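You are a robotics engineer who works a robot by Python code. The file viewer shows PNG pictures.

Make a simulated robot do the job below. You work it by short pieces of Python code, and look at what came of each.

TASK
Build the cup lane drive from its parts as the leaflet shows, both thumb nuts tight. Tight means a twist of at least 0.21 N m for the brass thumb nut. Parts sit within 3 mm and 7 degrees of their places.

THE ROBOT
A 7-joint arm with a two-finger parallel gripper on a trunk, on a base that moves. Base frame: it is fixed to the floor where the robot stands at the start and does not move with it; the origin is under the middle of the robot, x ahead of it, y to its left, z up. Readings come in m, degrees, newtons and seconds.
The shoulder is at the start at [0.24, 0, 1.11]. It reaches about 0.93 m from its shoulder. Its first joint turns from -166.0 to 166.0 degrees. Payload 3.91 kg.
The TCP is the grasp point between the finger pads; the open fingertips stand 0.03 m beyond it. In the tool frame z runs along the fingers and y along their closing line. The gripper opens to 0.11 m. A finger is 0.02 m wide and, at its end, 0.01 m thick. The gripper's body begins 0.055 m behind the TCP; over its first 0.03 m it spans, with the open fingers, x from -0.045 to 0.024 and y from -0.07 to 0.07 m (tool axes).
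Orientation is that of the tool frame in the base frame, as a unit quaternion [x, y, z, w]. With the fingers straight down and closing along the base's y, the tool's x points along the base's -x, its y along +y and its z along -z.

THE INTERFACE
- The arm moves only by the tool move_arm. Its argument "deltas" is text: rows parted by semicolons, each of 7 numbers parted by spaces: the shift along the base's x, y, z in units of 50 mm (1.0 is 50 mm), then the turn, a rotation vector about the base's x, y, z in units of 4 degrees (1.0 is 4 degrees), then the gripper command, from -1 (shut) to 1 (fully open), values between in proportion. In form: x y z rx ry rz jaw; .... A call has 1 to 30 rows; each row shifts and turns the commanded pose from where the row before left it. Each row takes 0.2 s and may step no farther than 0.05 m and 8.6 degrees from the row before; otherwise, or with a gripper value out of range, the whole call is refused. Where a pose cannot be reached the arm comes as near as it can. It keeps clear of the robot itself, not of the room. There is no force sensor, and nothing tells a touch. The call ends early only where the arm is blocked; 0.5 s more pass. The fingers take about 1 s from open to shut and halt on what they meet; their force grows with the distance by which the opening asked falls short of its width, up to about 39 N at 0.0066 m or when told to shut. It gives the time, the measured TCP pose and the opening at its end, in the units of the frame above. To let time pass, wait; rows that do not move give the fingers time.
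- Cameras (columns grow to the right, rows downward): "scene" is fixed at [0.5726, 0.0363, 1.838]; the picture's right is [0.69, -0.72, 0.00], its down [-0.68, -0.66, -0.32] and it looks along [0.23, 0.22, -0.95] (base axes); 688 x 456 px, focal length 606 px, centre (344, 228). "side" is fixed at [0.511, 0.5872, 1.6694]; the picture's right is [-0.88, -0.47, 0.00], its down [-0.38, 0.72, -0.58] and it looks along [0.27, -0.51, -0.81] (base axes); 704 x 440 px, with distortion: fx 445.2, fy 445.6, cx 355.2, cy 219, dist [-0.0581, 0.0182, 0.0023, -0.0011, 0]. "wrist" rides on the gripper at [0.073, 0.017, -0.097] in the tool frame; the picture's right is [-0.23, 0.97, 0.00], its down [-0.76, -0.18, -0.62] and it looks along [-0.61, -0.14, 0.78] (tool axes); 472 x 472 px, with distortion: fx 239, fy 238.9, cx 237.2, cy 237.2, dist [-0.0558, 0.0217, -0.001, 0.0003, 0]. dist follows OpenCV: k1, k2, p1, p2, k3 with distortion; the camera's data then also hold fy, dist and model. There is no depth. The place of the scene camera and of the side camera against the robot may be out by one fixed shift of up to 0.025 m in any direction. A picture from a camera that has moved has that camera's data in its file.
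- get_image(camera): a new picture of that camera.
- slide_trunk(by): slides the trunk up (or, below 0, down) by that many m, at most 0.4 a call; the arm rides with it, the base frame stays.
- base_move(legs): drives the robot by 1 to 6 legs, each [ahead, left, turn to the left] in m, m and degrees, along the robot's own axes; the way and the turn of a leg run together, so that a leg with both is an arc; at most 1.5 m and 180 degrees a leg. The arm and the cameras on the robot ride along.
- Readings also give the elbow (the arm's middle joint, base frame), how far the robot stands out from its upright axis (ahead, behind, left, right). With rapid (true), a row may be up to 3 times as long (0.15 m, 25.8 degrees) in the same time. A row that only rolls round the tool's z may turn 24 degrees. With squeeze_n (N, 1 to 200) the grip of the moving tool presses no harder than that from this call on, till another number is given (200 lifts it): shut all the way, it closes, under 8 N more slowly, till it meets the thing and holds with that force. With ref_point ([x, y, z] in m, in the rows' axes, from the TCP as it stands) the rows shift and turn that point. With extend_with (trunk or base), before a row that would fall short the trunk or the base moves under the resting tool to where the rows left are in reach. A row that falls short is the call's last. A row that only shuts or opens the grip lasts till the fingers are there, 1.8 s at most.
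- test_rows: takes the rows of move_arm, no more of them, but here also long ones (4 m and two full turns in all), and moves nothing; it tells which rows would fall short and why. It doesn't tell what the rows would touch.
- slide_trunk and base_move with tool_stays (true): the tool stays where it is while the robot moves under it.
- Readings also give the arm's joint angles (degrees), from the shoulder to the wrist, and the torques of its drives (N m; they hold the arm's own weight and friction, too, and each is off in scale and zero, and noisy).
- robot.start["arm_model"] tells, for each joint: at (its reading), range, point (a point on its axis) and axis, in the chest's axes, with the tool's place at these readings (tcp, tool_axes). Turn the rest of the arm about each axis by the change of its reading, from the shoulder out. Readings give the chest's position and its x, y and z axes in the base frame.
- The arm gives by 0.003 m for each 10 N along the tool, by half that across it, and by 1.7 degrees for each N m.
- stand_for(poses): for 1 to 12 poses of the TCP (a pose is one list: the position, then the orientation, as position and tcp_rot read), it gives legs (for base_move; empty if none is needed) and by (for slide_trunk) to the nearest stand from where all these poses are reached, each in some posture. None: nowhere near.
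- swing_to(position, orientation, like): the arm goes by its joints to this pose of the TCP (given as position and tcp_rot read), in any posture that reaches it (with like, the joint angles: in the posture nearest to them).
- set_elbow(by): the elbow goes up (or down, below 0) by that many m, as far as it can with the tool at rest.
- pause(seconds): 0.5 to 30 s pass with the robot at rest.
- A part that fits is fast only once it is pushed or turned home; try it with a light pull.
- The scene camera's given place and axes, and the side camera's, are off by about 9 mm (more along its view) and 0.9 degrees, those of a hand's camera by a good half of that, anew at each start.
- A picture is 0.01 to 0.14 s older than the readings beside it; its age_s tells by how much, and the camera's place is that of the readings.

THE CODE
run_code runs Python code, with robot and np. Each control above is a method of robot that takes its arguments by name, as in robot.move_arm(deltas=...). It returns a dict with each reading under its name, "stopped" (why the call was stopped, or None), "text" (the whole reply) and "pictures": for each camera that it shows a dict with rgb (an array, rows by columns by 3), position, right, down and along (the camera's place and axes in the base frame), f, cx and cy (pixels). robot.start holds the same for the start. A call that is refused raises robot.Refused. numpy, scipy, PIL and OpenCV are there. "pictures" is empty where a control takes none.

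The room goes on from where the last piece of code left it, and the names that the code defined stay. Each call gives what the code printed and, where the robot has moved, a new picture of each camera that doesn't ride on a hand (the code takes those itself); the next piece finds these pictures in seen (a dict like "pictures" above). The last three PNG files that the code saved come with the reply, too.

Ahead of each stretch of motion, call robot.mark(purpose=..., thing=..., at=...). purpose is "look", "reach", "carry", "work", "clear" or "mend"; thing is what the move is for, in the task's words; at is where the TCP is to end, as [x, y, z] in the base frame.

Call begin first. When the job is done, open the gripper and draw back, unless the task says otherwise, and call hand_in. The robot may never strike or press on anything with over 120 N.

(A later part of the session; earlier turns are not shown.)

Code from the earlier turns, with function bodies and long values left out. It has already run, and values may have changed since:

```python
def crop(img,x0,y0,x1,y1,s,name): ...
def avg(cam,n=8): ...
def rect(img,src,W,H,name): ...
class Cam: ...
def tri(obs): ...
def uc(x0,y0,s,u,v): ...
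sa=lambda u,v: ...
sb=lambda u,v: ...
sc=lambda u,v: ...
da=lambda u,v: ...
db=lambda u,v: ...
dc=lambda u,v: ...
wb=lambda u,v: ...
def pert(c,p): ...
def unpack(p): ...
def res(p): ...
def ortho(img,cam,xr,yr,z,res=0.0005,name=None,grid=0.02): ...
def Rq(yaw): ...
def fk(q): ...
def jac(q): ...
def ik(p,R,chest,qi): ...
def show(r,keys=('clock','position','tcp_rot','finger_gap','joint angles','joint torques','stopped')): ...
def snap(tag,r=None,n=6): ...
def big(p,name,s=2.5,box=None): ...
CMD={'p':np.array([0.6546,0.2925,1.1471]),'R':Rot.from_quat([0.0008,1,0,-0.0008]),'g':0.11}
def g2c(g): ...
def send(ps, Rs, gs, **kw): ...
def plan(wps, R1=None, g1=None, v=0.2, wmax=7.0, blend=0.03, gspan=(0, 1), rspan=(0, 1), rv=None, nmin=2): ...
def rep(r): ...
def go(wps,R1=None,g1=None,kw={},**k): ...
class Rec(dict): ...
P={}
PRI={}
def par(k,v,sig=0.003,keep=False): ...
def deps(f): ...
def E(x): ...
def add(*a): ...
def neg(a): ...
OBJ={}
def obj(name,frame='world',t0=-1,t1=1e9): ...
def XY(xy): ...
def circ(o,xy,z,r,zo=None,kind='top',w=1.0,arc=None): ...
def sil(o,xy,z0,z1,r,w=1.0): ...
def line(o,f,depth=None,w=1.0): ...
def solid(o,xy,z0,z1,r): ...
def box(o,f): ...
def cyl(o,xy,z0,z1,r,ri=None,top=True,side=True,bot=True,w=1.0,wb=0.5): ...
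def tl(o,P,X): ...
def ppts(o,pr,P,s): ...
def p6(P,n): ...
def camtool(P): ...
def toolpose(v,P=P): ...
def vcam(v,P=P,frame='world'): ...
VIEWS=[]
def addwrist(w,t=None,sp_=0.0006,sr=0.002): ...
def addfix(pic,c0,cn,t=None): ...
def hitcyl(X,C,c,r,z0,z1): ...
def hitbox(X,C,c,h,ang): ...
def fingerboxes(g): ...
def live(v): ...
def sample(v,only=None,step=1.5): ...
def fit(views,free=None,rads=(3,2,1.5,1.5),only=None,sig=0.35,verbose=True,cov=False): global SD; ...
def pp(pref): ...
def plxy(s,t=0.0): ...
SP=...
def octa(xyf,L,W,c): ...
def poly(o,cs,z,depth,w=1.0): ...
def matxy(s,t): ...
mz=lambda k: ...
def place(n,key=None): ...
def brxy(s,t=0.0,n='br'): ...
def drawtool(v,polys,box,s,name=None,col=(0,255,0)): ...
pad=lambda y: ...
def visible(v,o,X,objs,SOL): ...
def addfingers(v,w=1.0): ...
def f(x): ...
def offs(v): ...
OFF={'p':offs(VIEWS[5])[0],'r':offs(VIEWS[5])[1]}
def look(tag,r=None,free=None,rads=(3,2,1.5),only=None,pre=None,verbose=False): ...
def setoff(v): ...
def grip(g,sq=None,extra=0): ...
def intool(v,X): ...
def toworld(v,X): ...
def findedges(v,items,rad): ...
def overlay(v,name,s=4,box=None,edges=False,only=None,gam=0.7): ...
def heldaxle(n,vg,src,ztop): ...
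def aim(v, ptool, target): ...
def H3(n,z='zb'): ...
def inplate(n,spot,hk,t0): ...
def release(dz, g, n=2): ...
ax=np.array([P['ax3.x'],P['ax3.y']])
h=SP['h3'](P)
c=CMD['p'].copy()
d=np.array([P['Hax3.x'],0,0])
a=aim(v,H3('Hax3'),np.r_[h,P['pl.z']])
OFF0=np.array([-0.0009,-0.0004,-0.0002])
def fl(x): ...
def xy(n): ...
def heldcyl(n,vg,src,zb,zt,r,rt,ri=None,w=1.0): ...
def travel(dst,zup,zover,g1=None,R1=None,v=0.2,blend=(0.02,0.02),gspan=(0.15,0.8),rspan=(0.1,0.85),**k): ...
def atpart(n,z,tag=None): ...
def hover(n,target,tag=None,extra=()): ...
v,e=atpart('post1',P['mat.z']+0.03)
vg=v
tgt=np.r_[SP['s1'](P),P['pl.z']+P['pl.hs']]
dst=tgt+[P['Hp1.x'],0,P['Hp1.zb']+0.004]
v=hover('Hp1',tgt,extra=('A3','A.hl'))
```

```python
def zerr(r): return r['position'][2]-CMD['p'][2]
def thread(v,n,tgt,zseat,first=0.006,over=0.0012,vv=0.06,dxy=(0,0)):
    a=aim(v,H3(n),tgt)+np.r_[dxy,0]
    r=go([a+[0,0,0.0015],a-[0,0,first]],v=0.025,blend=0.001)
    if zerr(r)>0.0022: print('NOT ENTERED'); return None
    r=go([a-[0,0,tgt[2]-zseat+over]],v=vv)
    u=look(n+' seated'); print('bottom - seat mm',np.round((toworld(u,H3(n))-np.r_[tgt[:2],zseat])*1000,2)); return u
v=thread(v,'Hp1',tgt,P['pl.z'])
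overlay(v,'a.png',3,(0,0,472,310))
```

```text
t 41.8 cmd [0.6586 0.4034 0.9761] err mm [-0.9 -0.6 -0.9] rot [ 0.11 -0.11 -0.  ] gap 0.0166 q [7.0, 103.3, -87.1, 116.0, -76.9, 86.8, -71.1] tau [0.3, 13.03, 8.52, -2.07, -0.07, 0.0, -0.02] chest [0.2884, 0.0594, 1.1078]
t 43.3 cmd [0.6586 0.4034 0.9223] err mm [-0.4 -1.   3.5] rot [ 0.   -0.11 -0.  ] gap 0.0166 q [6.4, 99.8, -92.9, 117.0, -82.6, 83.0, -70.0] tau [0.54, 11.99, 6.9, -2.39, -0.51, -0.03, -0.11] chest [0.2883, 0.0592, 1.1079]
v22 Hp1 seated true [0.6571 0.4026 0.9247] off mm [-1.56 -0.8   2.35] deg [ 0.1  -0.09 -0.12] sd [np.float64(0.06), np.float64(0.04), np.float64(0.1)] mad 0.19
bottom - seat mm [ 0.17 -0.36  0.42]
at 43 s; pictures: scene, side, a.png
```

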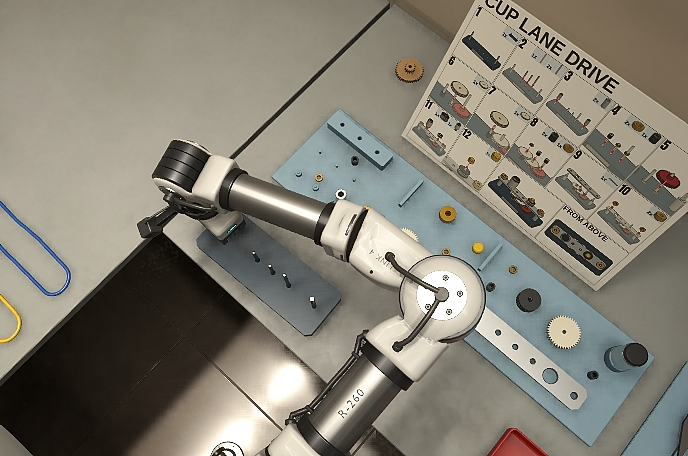

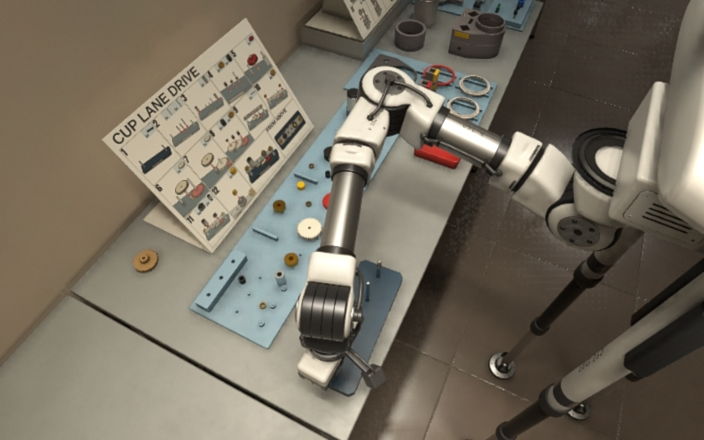

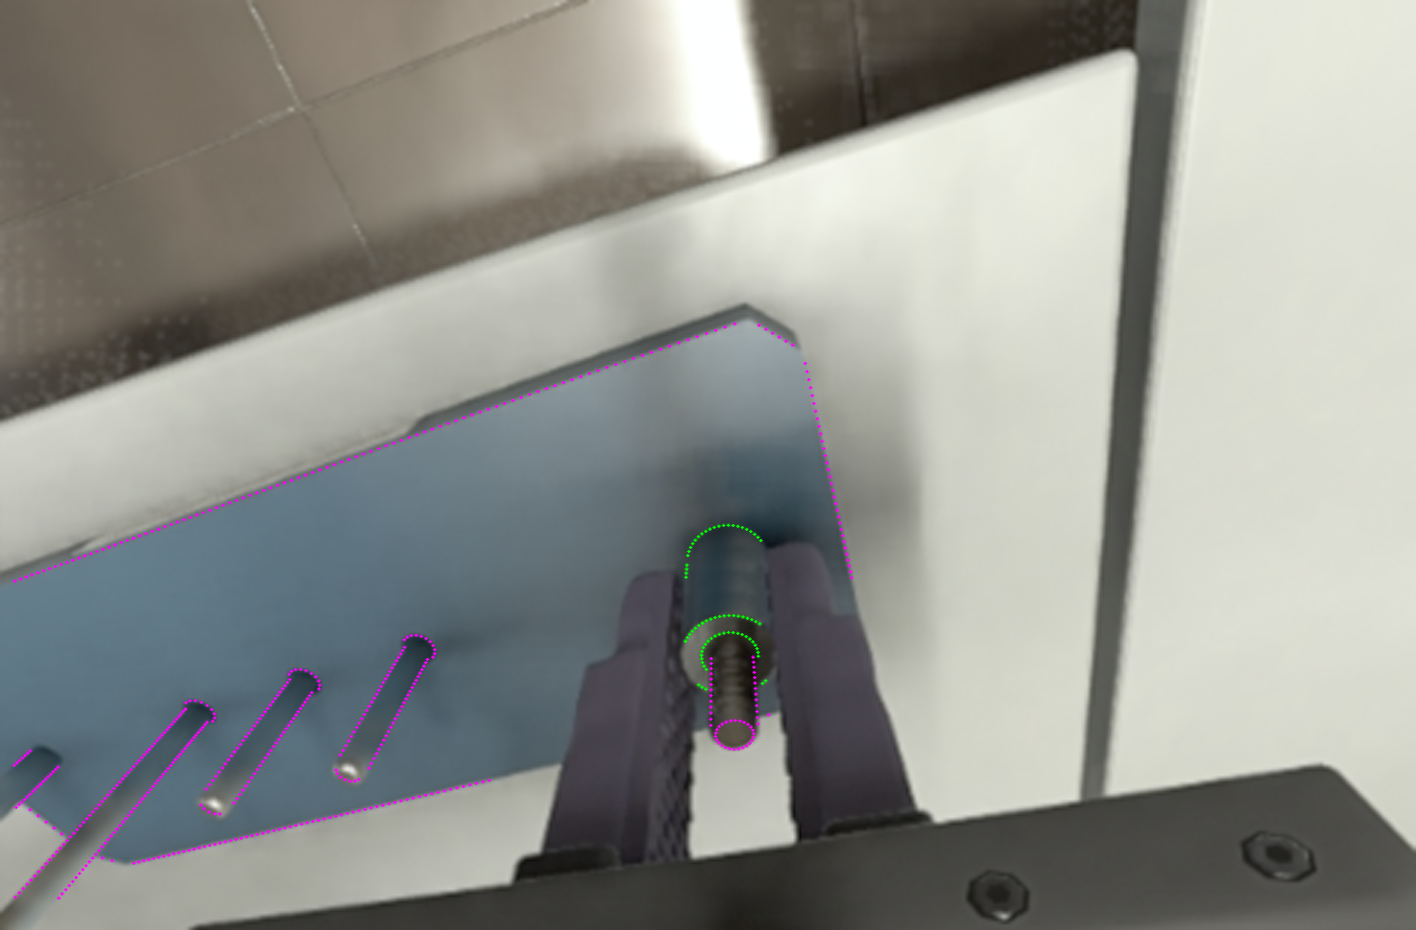

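```python
def placed(n,spot,z0,z1,r,rt,ri,t0,held=None):
    c=SP[spot](P); par(n+'.x',c[0],0.0003); par(n+'.y',c[1],0.0003); o=obj(n,'world',t0+0.5)
    circ(o,n,z1,rt,z0,'top',0.7); sil(o,n,z0,z1,r,0.7); solid(o,n,z0,z1,r)
    if held: OBJ[held]['t1']=t0
    return o
pz=lambda *k:add('pl.z',*k)
placed('Pp1','s1','pl.z',pz('post.h'),'post.r','post.rt',None,v['t'],'Hp1')
robot.mark(purpose='clear',thing='first post',at=fl(np.r_[tgt[:2],0.985]))
r=release(0.002,0.034)
dst=np.r_[xy('post2'),P['mat.z']+0.0165+0.03]
robot.mark(purpose='reach',thing='second post',at=fl(dst))
r=travel(dst,0.995,0.965,blend=(0.015,0.02))
v,e=atpart('post2',P['mat.z']+0.03); vg=v
assert abs(e[1])<0.0012 and abs(e[0])<0.002
r=grip(0.0)
heldcyl('Hp2',vg,'post2',P['mat.z'],P['mat.z']+P['post.h'],'post.r','post.rt','post.ri')
tgt=np.r_[SP['s2'](P),P['pl.z']+P['pl.hs']]
dst=tgt+[P['Hp2.x'],0,P['Hp2.zb']+0.004]
robot.mark(purpose='carry',thing='second post',at=fl(np.r_[tgt[:2],P['pl.z']+P['Hp2.zb']]))
r=travel(dst,0.97,1.01,blend=(0.025,0.012))
v=hover('Hp2',tgt,extra=('Pp1',))
overlay(v,'a.png',3,(0,0,472,310))
assert np.linalg.norm((toworld(v,H3('Hp2'))-tgt)[:2])<0.002
v=thread(v,'Hp2',tgt,P['pl.z'],over=0.0005)
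overlay(v,'b.png',3,(0,0,472,310))
```

```text
t 46.8 cmd [0.8351 0.2988 0.9126] err mm [-0.4 -1.  -1.1] rot [ 0.   -0.11 -0.  ] gap 0.0334 q [22.8, 95.4, -93.3, 102.5, -85.6, 85.6, -100.7] tau [0.61, 14.57, 9.12, -1.19, -0.04, -0.11, -0.06] chest [0.2895, 0.0594, 1.111]
v23 post2 down true [0.8349 0.2979 0.9127] off mm [-0.23 -0.96  0.13] deg [ 0.07  0.02 -0.01] sd [np.float64(0.07), np.float64(0.08), np.float64(0.07)] mad 0.38
post2 in tool mm [ 0.58  0.57 16.83]
t 47.5 cmd [0.8351 0.2988 0.9126] err mm [-0.4 -1.  -1.2] rot [ 0.   -0.11 -0.  ] gap 0.0166 q [22.8, 95.4, -93.4, 102.5, -85.6, 85.6, -100.7] tau [0.45, 14.9, 9.34, -1.13, 0.04, -0.03, -0.05] chest [0.2895, 0.0594, 1.111]
t 49.7 cmd [0.6733 0.2038 0.9873] err mm [0.1 0.4 0.2] rot [-0.11  0.   -0.11] gap 0.0166 q [43.5, 101.7, -78.9, 137.1, -74.1, 88.9, -85.4] tau [0.17, 10.39, 7.4, -2.7, 0.04, -0.09, -0.1] chest [0.2896, 0.0594, 1.111]
v24 Hp2 hover true [0.6733 0.2037 0.988 ] off mm [-0.03 -0.1   0.64] deg [-0.11  0.04 -0.03] sd [np.float64(0.13), np.float64(0.08), np.float64(0.14)] mad 0.17
Pp1.x=656.70(0.00)  Pp1.y=402.86(0.00)  Hp2.x=0.58(0.12)  Hp2.y=-0.33(0.08)  Hp2.zb=46.81(0.10)  Hp2.tx=3.35(2.88)  Hp2.ty=-0.56(1.83)
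bottom - target mm [ 0.83 -0.12  4.86]
t 50.8 cmd [0.6725 0.2039 0.9765] err mm [ 0.4  0.3 -0.5] rot [ 0.   -0.11 -0.11] gap 0.0166 q [43.4, 101.1, -80.6, 137.8, -75.8, 88.1, -85.0] tau [0.55, 10.29, 7.41, -1.92, 0.15, 0.02, -0.04] chest [0.2895, 0.0594, 1.111]
t 52.2 cmd [0.6725 0.2039 0.9234] err mm [-0.2 -1.7  0.5] rot [ 0.    0.   -0.11] gap 0.0166 q [42.7, 98.0, -89.4, 139.1, -84.4, 84.4, -83.9] tau [0.15, 11.07, 6.87, -1.17, 0.18, -0.04, -0.03] chest [0.2895, 0.0593, 1.111]
v25 Hp2 seated true [0.6722 0.2032 0.9241] off mm [-0.25 -0.74  0.77] deg [ 0.06 -0.04  0.06] sd [np.float64(0.05), np.float64(0.03), np.float64(0.07)] mad 0.16
bottom - seat mm [-0.15 -0.49 -0.37]
at 52 s; pictures: scene, side, a.png, b.png
```

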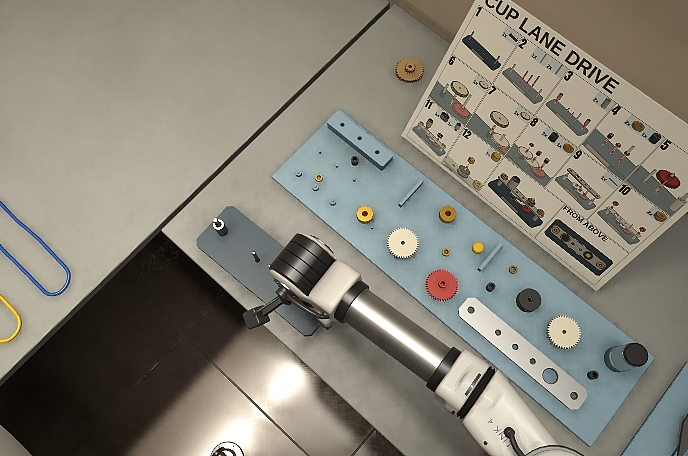

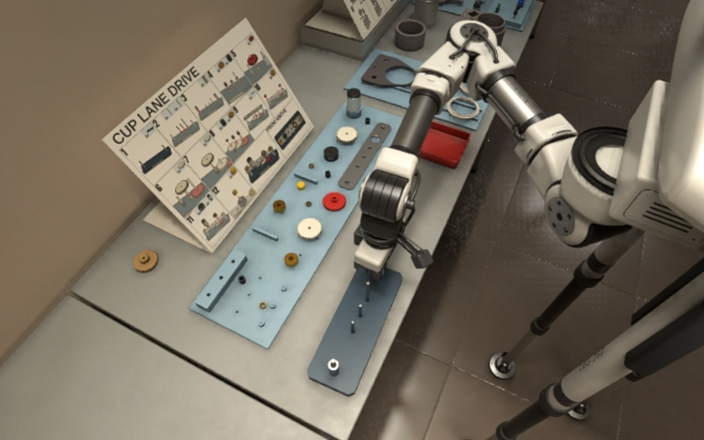

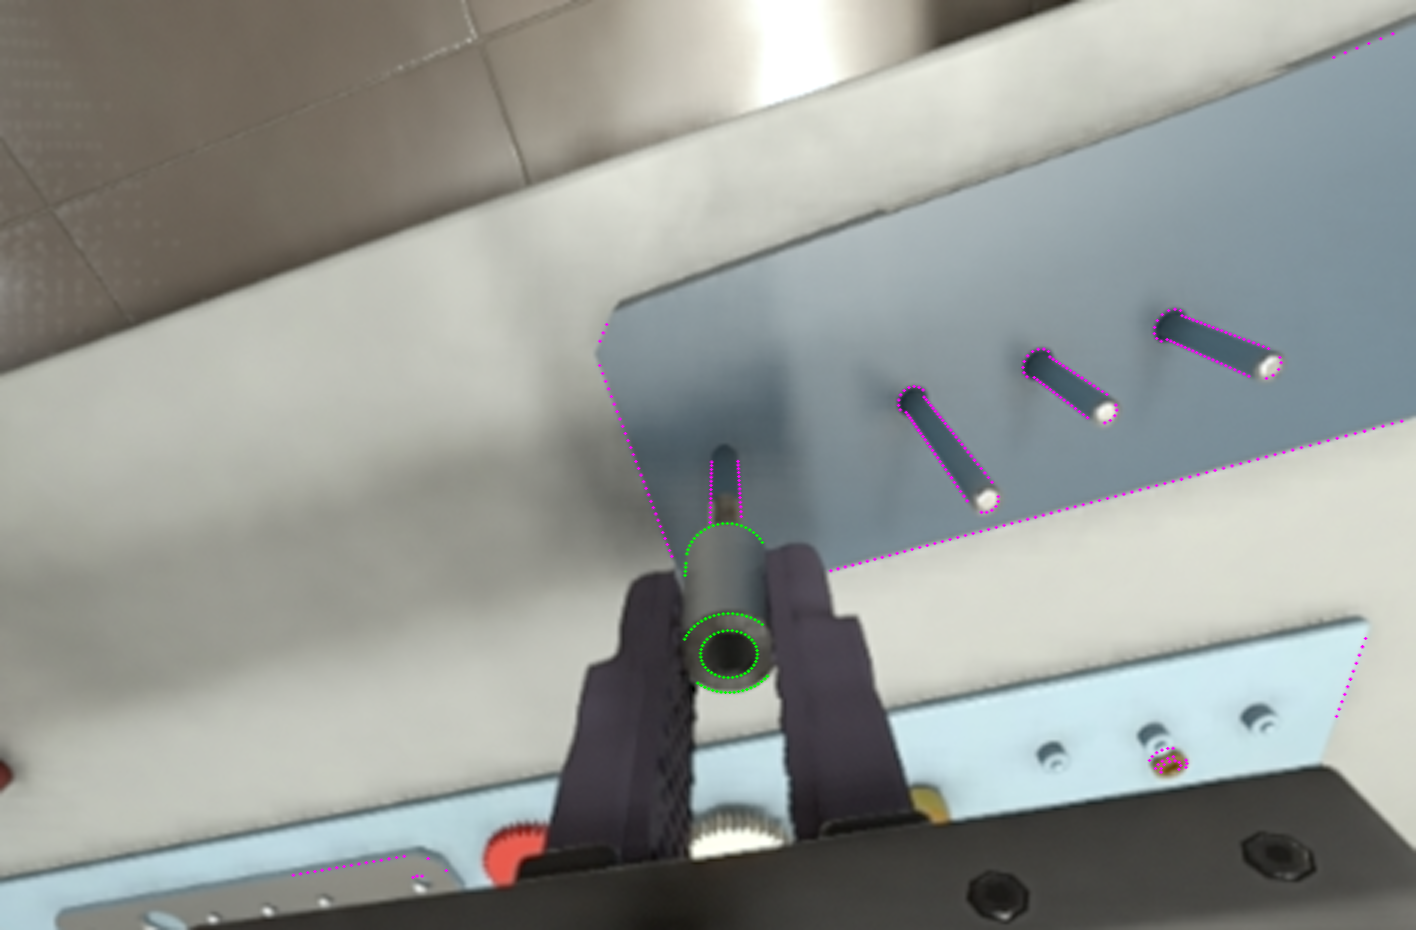

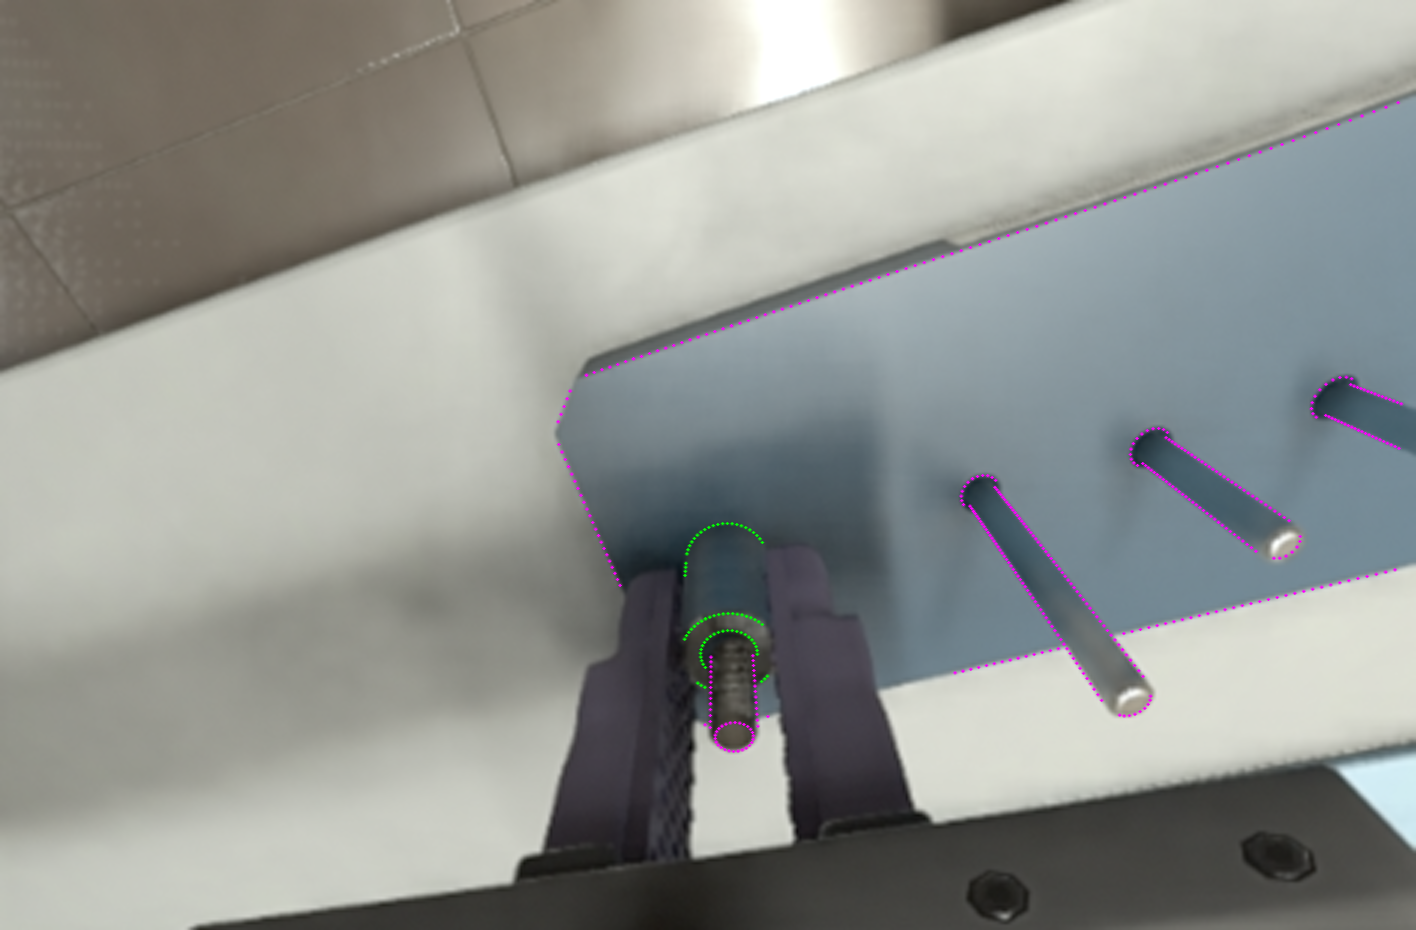

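```python
c=camtool(P)
for u in [(700,482),(775,500),(818,715),(888,725),(920,860),(940,1000),(975,1130),(1022,1350)]:
    d=c.ray(uc(185,135,10,*u))
    print([np.round((c.C+d*(x-c.C[0])/d[0]-[0,0.0023,0])*1000,1) for x in(0.0095,0.0)])
v5=VIEWS[5]; c5=vcam(v5)
for nm,u,z in [('pedA',(918,110),0.005),('pedB',(598,212),0.005),('pedC',(296,310),0.005),('pin1',(1018,578),0.005),('pin2',(738,655),0.005),('pin3',(474,725),0.005),('rackL',(1228,822),0),('rackR',(462,1005),0),('pedB edge',(605,263),0.005)]:
    print(nm,c5.onz(uc(110,55,7,*u),P['mat.z']+z))
for n in('blk1','wash1','wash2','wash3','blk2','blk3'): print(n,xy(n))
v=VIEWS[-1]; placed('Pp2','s2','pl.z',pz('post.h'),'post.r','post.rt',None,v['t'],'Hp2')
ortho(VIEWS[5]['rgb'],c5,(0.79,0.96),(0.22,0.43),P['mat.z']+0.004,0.00018,'a.png',0.01);
```

```text
[array([ 9.5,  6.7, 30.4]), array([ 0. ,  6. , 49.5])]
[array([ 9.5, 10.7, 26.3]), array([ 0. , 10.7, 44.9])]
[array([ 9.5, 11.1,  3.3]), array([ 0. , 11. , 18.4])]
[array([ 9.5, 14.2,  1.3]), array([ 0. , 14.7, 16. ])]
[array([  9.5,  14.4, -10. ]), array([ 0. , 14.8,  3.1])]
[array([  9.5,  14. , -19.8]), array([ 0. , 14.4, -8.2])]
[array([  9.5,  14.3, -27.9]), array([  0. ,  14.7, -17.5])]
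[array([  9.5,  14.3, -39.3]), array([  0. ,  14.7, -30.7])]
pedA [0.8207 0.3874 0.8709]
pedB [0.8221 0.3473 0.8709]
pedC [0.8233 0.3069 0.8709]
pin1 [0.8761 0.3892 0.8709]
pin2 [0.8778 0.3491 0.8709]
pin3 [0.8788 0.3092 0.8709]
rackL [0.92   0.4139 0.8659]
rackR [0.9241 0.2881 0.8659]
pedB edge [0.8275 0.3464 0.8709]
blk1 [0.9041 0.3317]
wash1 [0.8393 0.3563]
wash2 [0.8884 0.1095]
wash3 [0.939  0.0103]
blk2 [0.8917 0.0187]
blk3 [ 0.8925 -0.1845]
at 52 s; pictures: a.png
```

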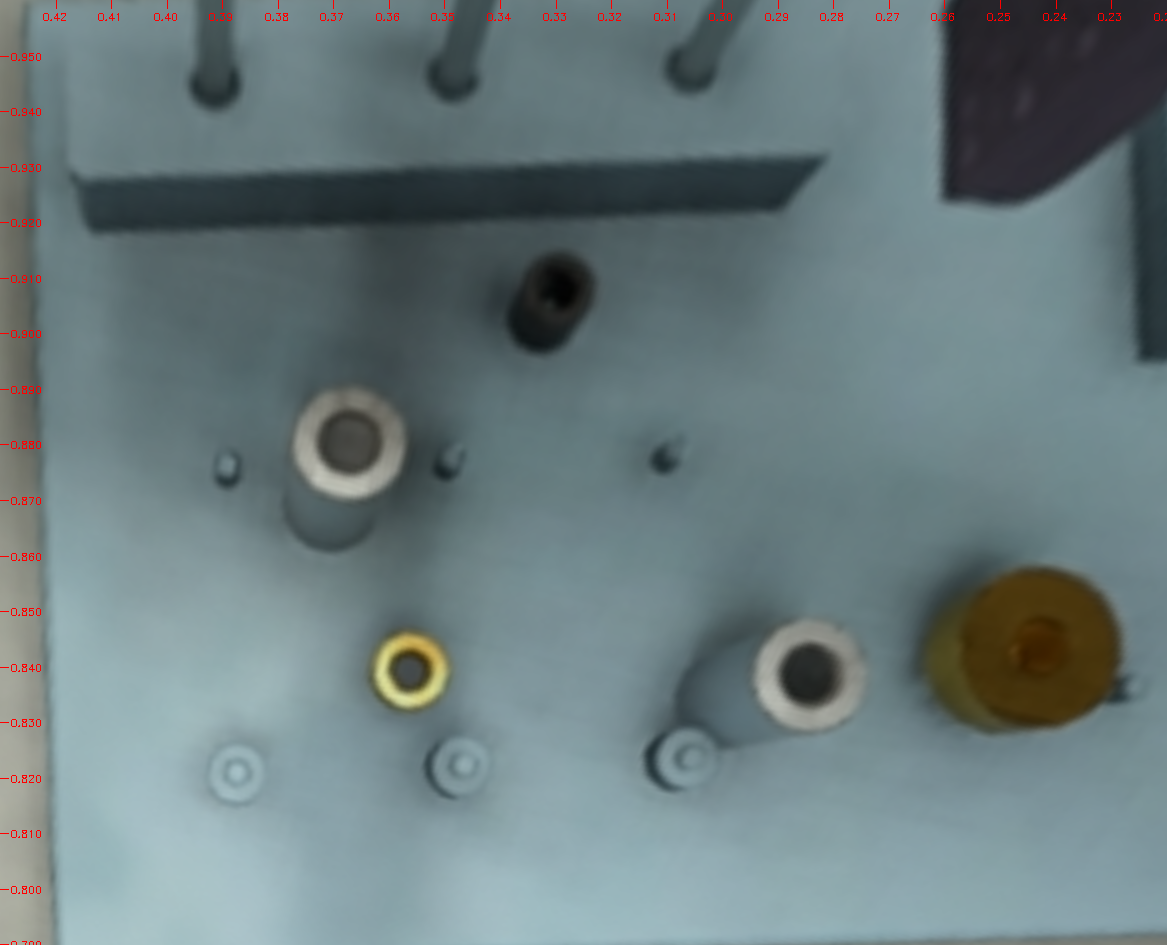

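```python
robot.mark(purpose='clear',thing='second post',at=fl(np.r_[tgt[:2],0.985]))
r=release(0.0005,0.032)
dst=np.r_[xy('blk1'),P['mat.z']+0.003+0.03]
robot.mark(purpose='reach',thing='black spacer',at=fl(dst))
OFF['p']=np.array([-0.0006,-0.0007,-0.0002])
r=travel(dst,0.995,0.96,g1=0.026,blend=(0.015,0.025))
v,e=atpart('blk1',P['mat.z']+0.007); vg=v; print('tips over mat',toworld(v,[0,0,0.03])[2]-P['mat.z'])
overlay(v,'a.png',10,(185,135,310,265),True)
assert abs(e[1])<0.0015 and abs(e[0])<0.002
r=grip(0.0)
heldcyl('Hb1',vg,'blk1',P['mat.z'],P['mat.z']+P['blk.h'],'blk.r','blk.rt','blk.ri')
tgt=np.r_[SP['h1'](P),P['pl.z']+P['A.hs']]
dst=tgt+[P['Hb1.x'],0,P['Hb1.zb']+0.004]
robot.mark(purpose='carry',thing='black spacer',at=fl(np.r_[tgt[:2],P['pl.z']+P['Hb1.zb']]))
OFF['p']=np.array([-0.0009,-0.0003,0.0003])
r=travel(dst,0.955,0.985,blend=(0.025,0.014))
v=hover('Hb1',tgt,extra=('Pp1','Pp2','blk.ri'))
overlay(v,'b.png',3,(0,0,472,310)); overlay(v,'c.png',10,(185,135,310,265),True)
```

```text
t 55.9 cmd [0.9047 0.3324 0.8991] err mm [ 0.4 -1.   0.2] rot [ 0.11  0.23 -0.11] gap 0.0261 q [13.7, 93.5, -94.6, 83.6, -85.9, 86.0, -110.4] tau [0.78, 17.68, 9.39, -0.77, 0.03, -0.02, -0.02] chest [0.2899, 0.0584, 1.1091]
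v26 blk1 down true [0.9042 0.3315 0.8999] off mm [-0.46 -0.87  0.82] deg [ 0.13  0.18 -0.04] sd [np.float64(0.04), np.float64(0.04), np.float64(0.08)] mad 0.33
blk1 in tool mm [-0.25  0.06 27.01]
tips over mat 0.004015473834049765
t 56.7 cmd [0.9047 0.3324 0.8991] err mm [ 0.4 -1.   0.3] rot [ 0.11  0.23 -0.11] gap 0.0114 q [13.7, 93.5, -94.5, 83.6, -85.9, 86.0, -110.4] tau [0.42, 17.18, 9.09, -1.05, 0.06, -0.01, -0.06] chest [0.2899, 0.0584, 1.1091]
t 59.3 cmd [0.6633 0.325  0.9587] err mm [-0.2 -1.5 -0.1] rot [ 0.  0. -0.] gap 0.0114 q [20.2, 101.5, -86.6, 126.9, -78.7, 85.8, -73.3] tau [0.21, 11.79, 8.05, -1.76, -0.03, -0.08, -0.03] chest [0.2899, 0.0583, 1.1092]
v27 Hb1 hover true [0.6619 0.3245 0.9591] off mm [-1.34 -0.54  0.41] deg [ 0.03  0.12 -0.12] sd [np.float64(0.06), np.float64(0.06), np.float64(0.06)] mad 0.22
blk.ri=3.32(0.15)  Pp1.x=657.04(0.09)  Pp1.y=402.55(0.08)  Pp2.x=671.35(0.12)  Pp2.y=203.34(0.16)  Hb1.x=-0.10(0.10)  Hb1.y=-0.24(0.15)  Hb1.zb=34.02(0.10)  Hb1.tx=-3.08(3.81)  Hb1.ty=-0.01(1.99)
bottom - target mm [-0.68 -0.46  4.11]
at 59 s; pictures: scene, side, a.png, b.png, c.png
```

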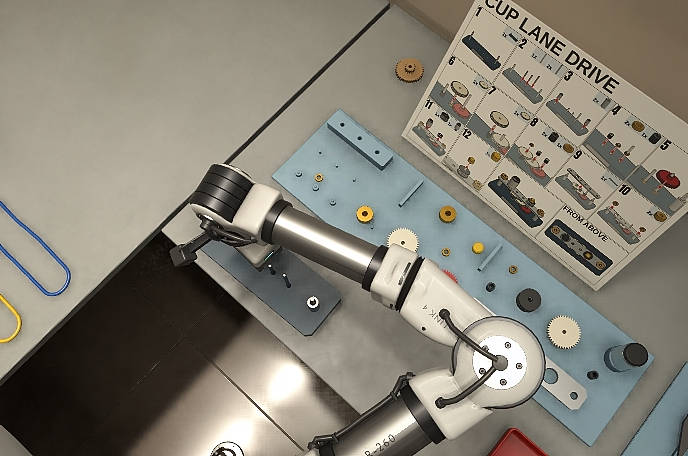

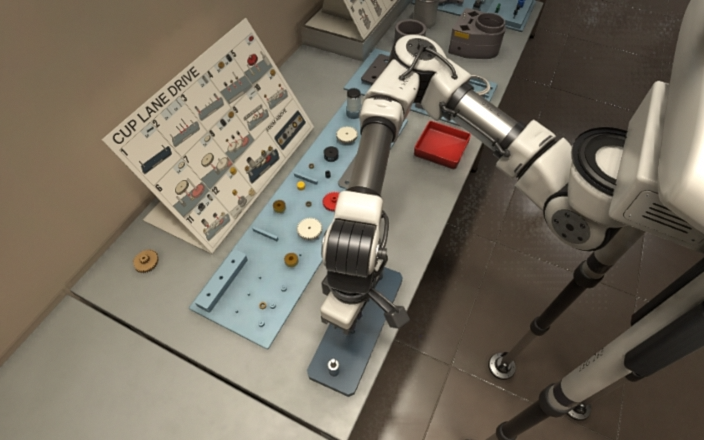

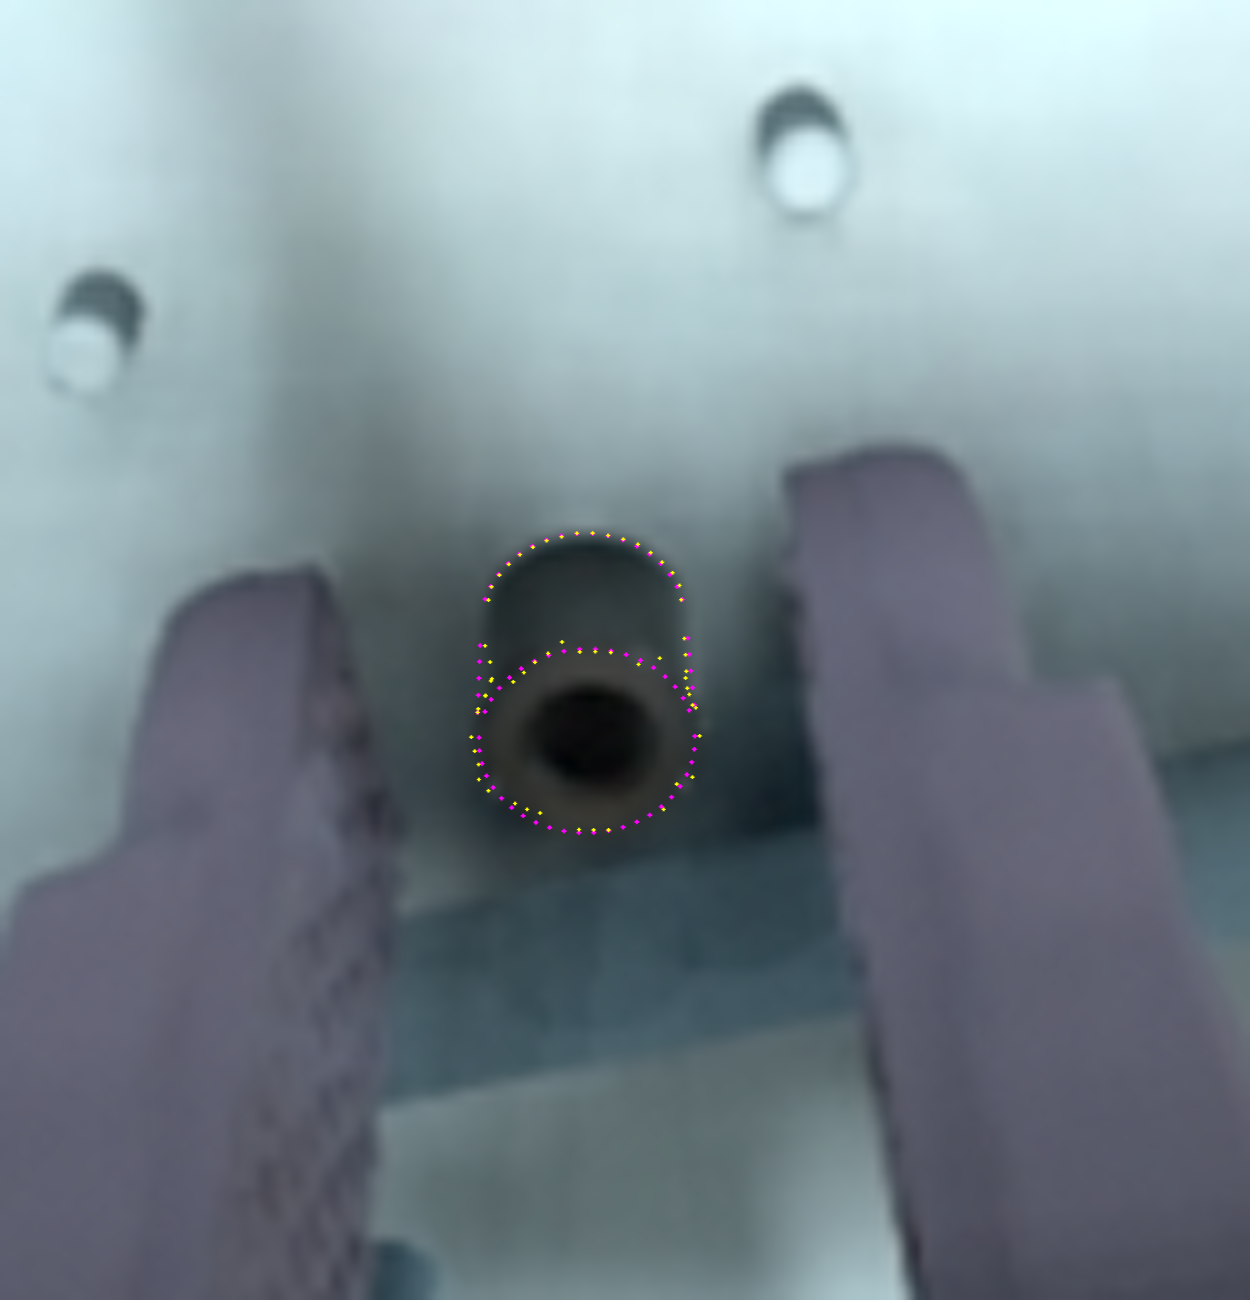

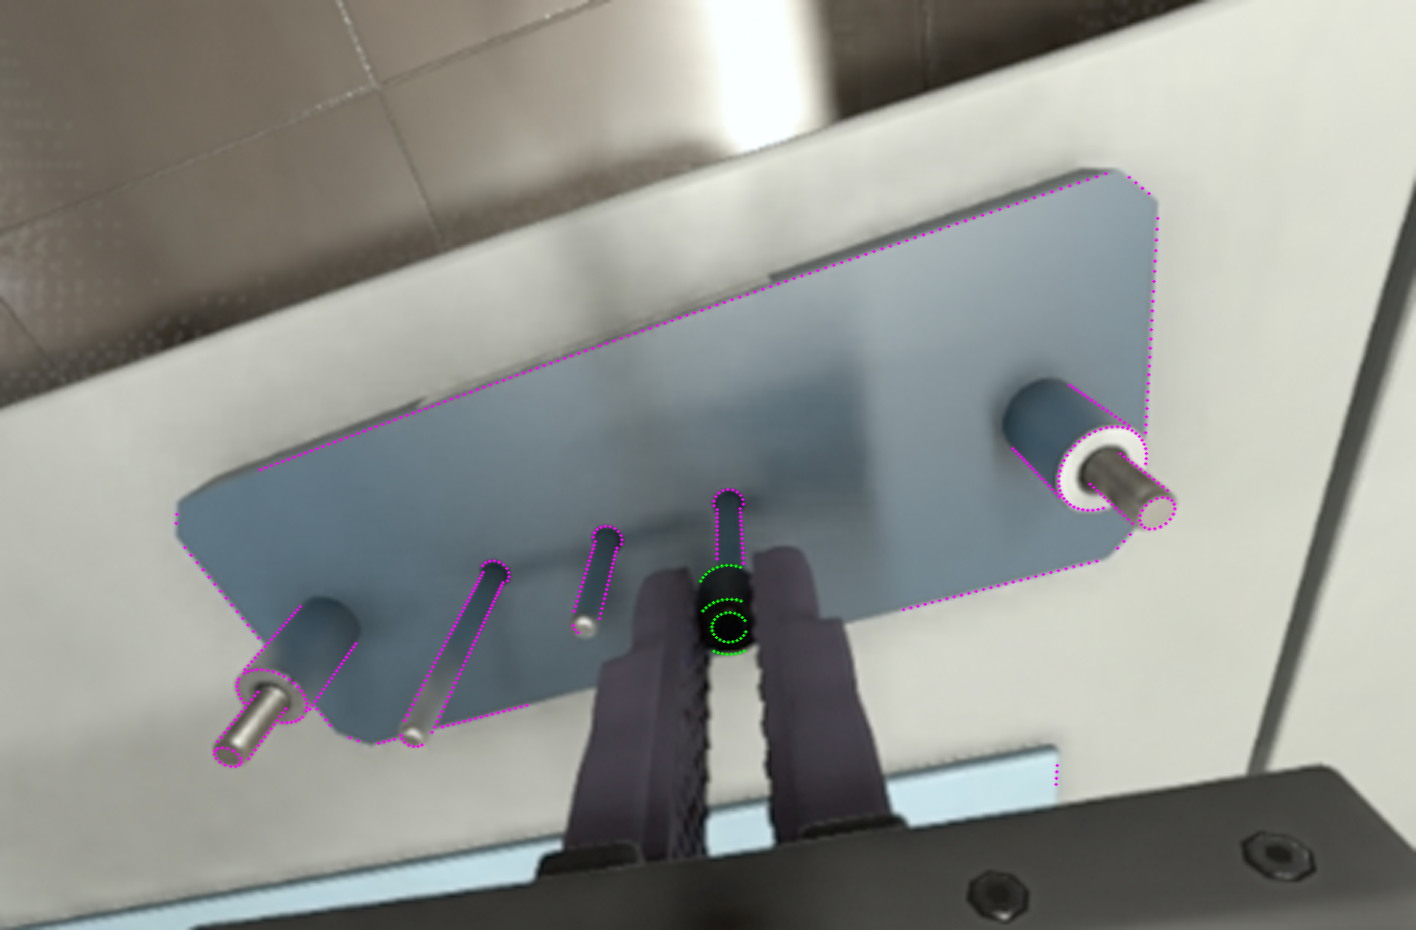

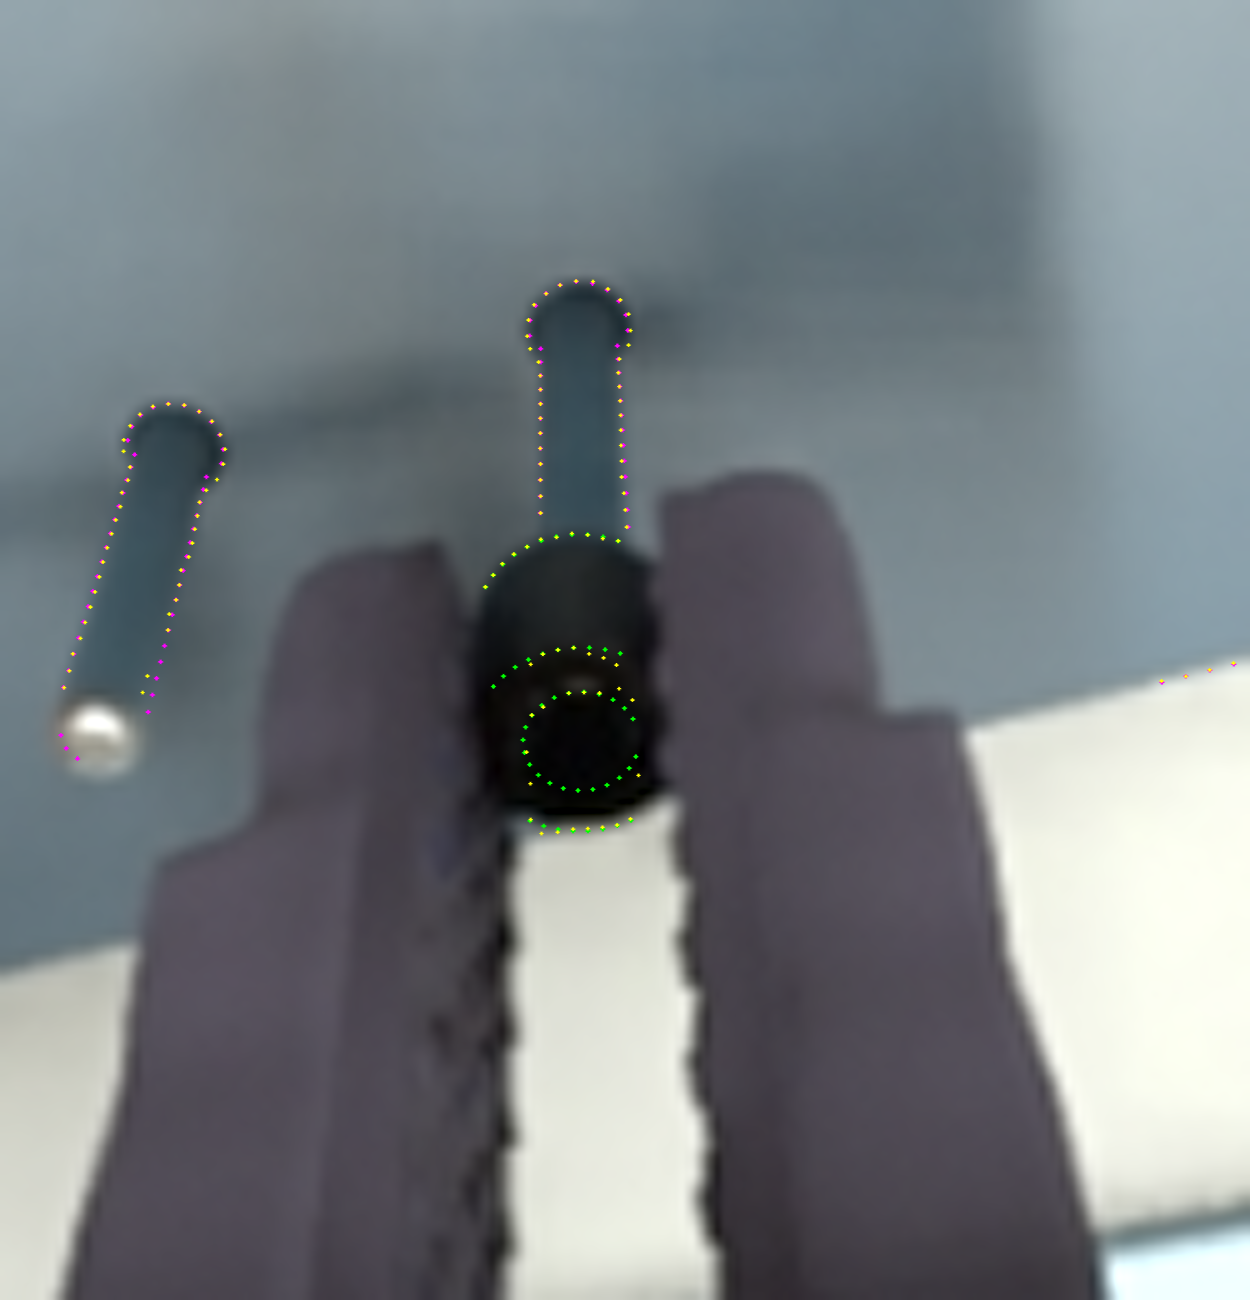

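```python
v=thread(v,'Hb1',tgt,P['pl.z'],first=0.005,over=0.0004)
assert v is not None
overlay(v,'a.png',3,(0,0,472,310))
placed('Pb1','h1','pl.z',pz('blk.h'),'blk.r','blk.rt',None,v['t'],'Hb1')
robot.mark(purpose='clear',thing='black spacer',at=fl(np.r_[tgt[:2],0.97]))
r=release(0.0005,0.022)
dst=np.r_[xy('wash1')+[0.002,0],P['mat.z']+0.0012+0.03]
robot.mark(purpose='reach',thing='brass washer',at=fl(dst))
OFF['p']=np.array([-0.0005,-0.0008,0.0003])
r=travel(dst,0.985,0.94,g1=0.025,blend=(0.02,0.02),gspan=(0.4,0.8))
v,e=atpart('wash1',P['mat.z']+0.003); vg=v; print('tips over mat',toworld(v,[0,0,0.03])[2]-P['mat.z'])
overlay(v,'b.png',10,(185,135,310,265),True); overlay(v,'c.png',3)
```

```text
t 60.2 cmd [0.6639 0.3255 0.9496] err mm [-0.1 -1.3 -0.1] rot [ 0.  0. -0.] gap 0.0114 q [20.0, 101.0, -87.8, 126.9, -79.9, 85.2, -73.3] tau [0.16, 11.53, 8.2, -1.48, -0.04, -0.12, -0.01] chest [0.2899, 0.0584, 1.1091]
t 61.5 cmd [0.6639 0.3255 0.9109] err mm [-0.4 -0.4  1.2] rot [ 0.  0. -0.] gap 0.0114 q [19.3, 98.5, -93.0, 127.4, -85.0, 82.4, -72.5] tau [0.06, 11.0, 6.91, -1.23, -0.12, -0.21, 0.0] chest [0.2898, 0.0583, 1.1092]
v28 Hb1 seated true [0.6632 0.3252 0.9119] off mm [-0.75 -0.31  0.96] deg [ 0.03  0.16 -0.03] sd [np.float64(0.02), np.float64(0.04), np.float64(0.04)] mad 0.27
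bottom - seat mm [0.57 0.23 0.15]
t 64.8 cmd [0.8418 0.3571 0.8968] err mm [-0.5 -1.   0.4] rot [ 0.  0. -0.] gap 0.0249 q [13.4, 94.8, -95.4, 94.1, -85.6, 84.3, -99.7] tau [-0.23, 14.87, 7.76, -1.23, 0.05, -0.02, 0.0] chest [0.2895, 0.0582, 1.1093]
v29 wash1 down true [0.8413 0.3565 0.8982] off mm [-0.48 -0.59  1.43] deg [0.   0.05 0.03] sd [np.float64(0.16), np.float64(0.14), np.float64(0.11)] mad 0.38
wash1 in tool mm [ 2.2  -0.   29.33]
tips over mat 0.0023256941176339474
at 65 s; pictures: scene, side, a.png, b.png, c.png
```

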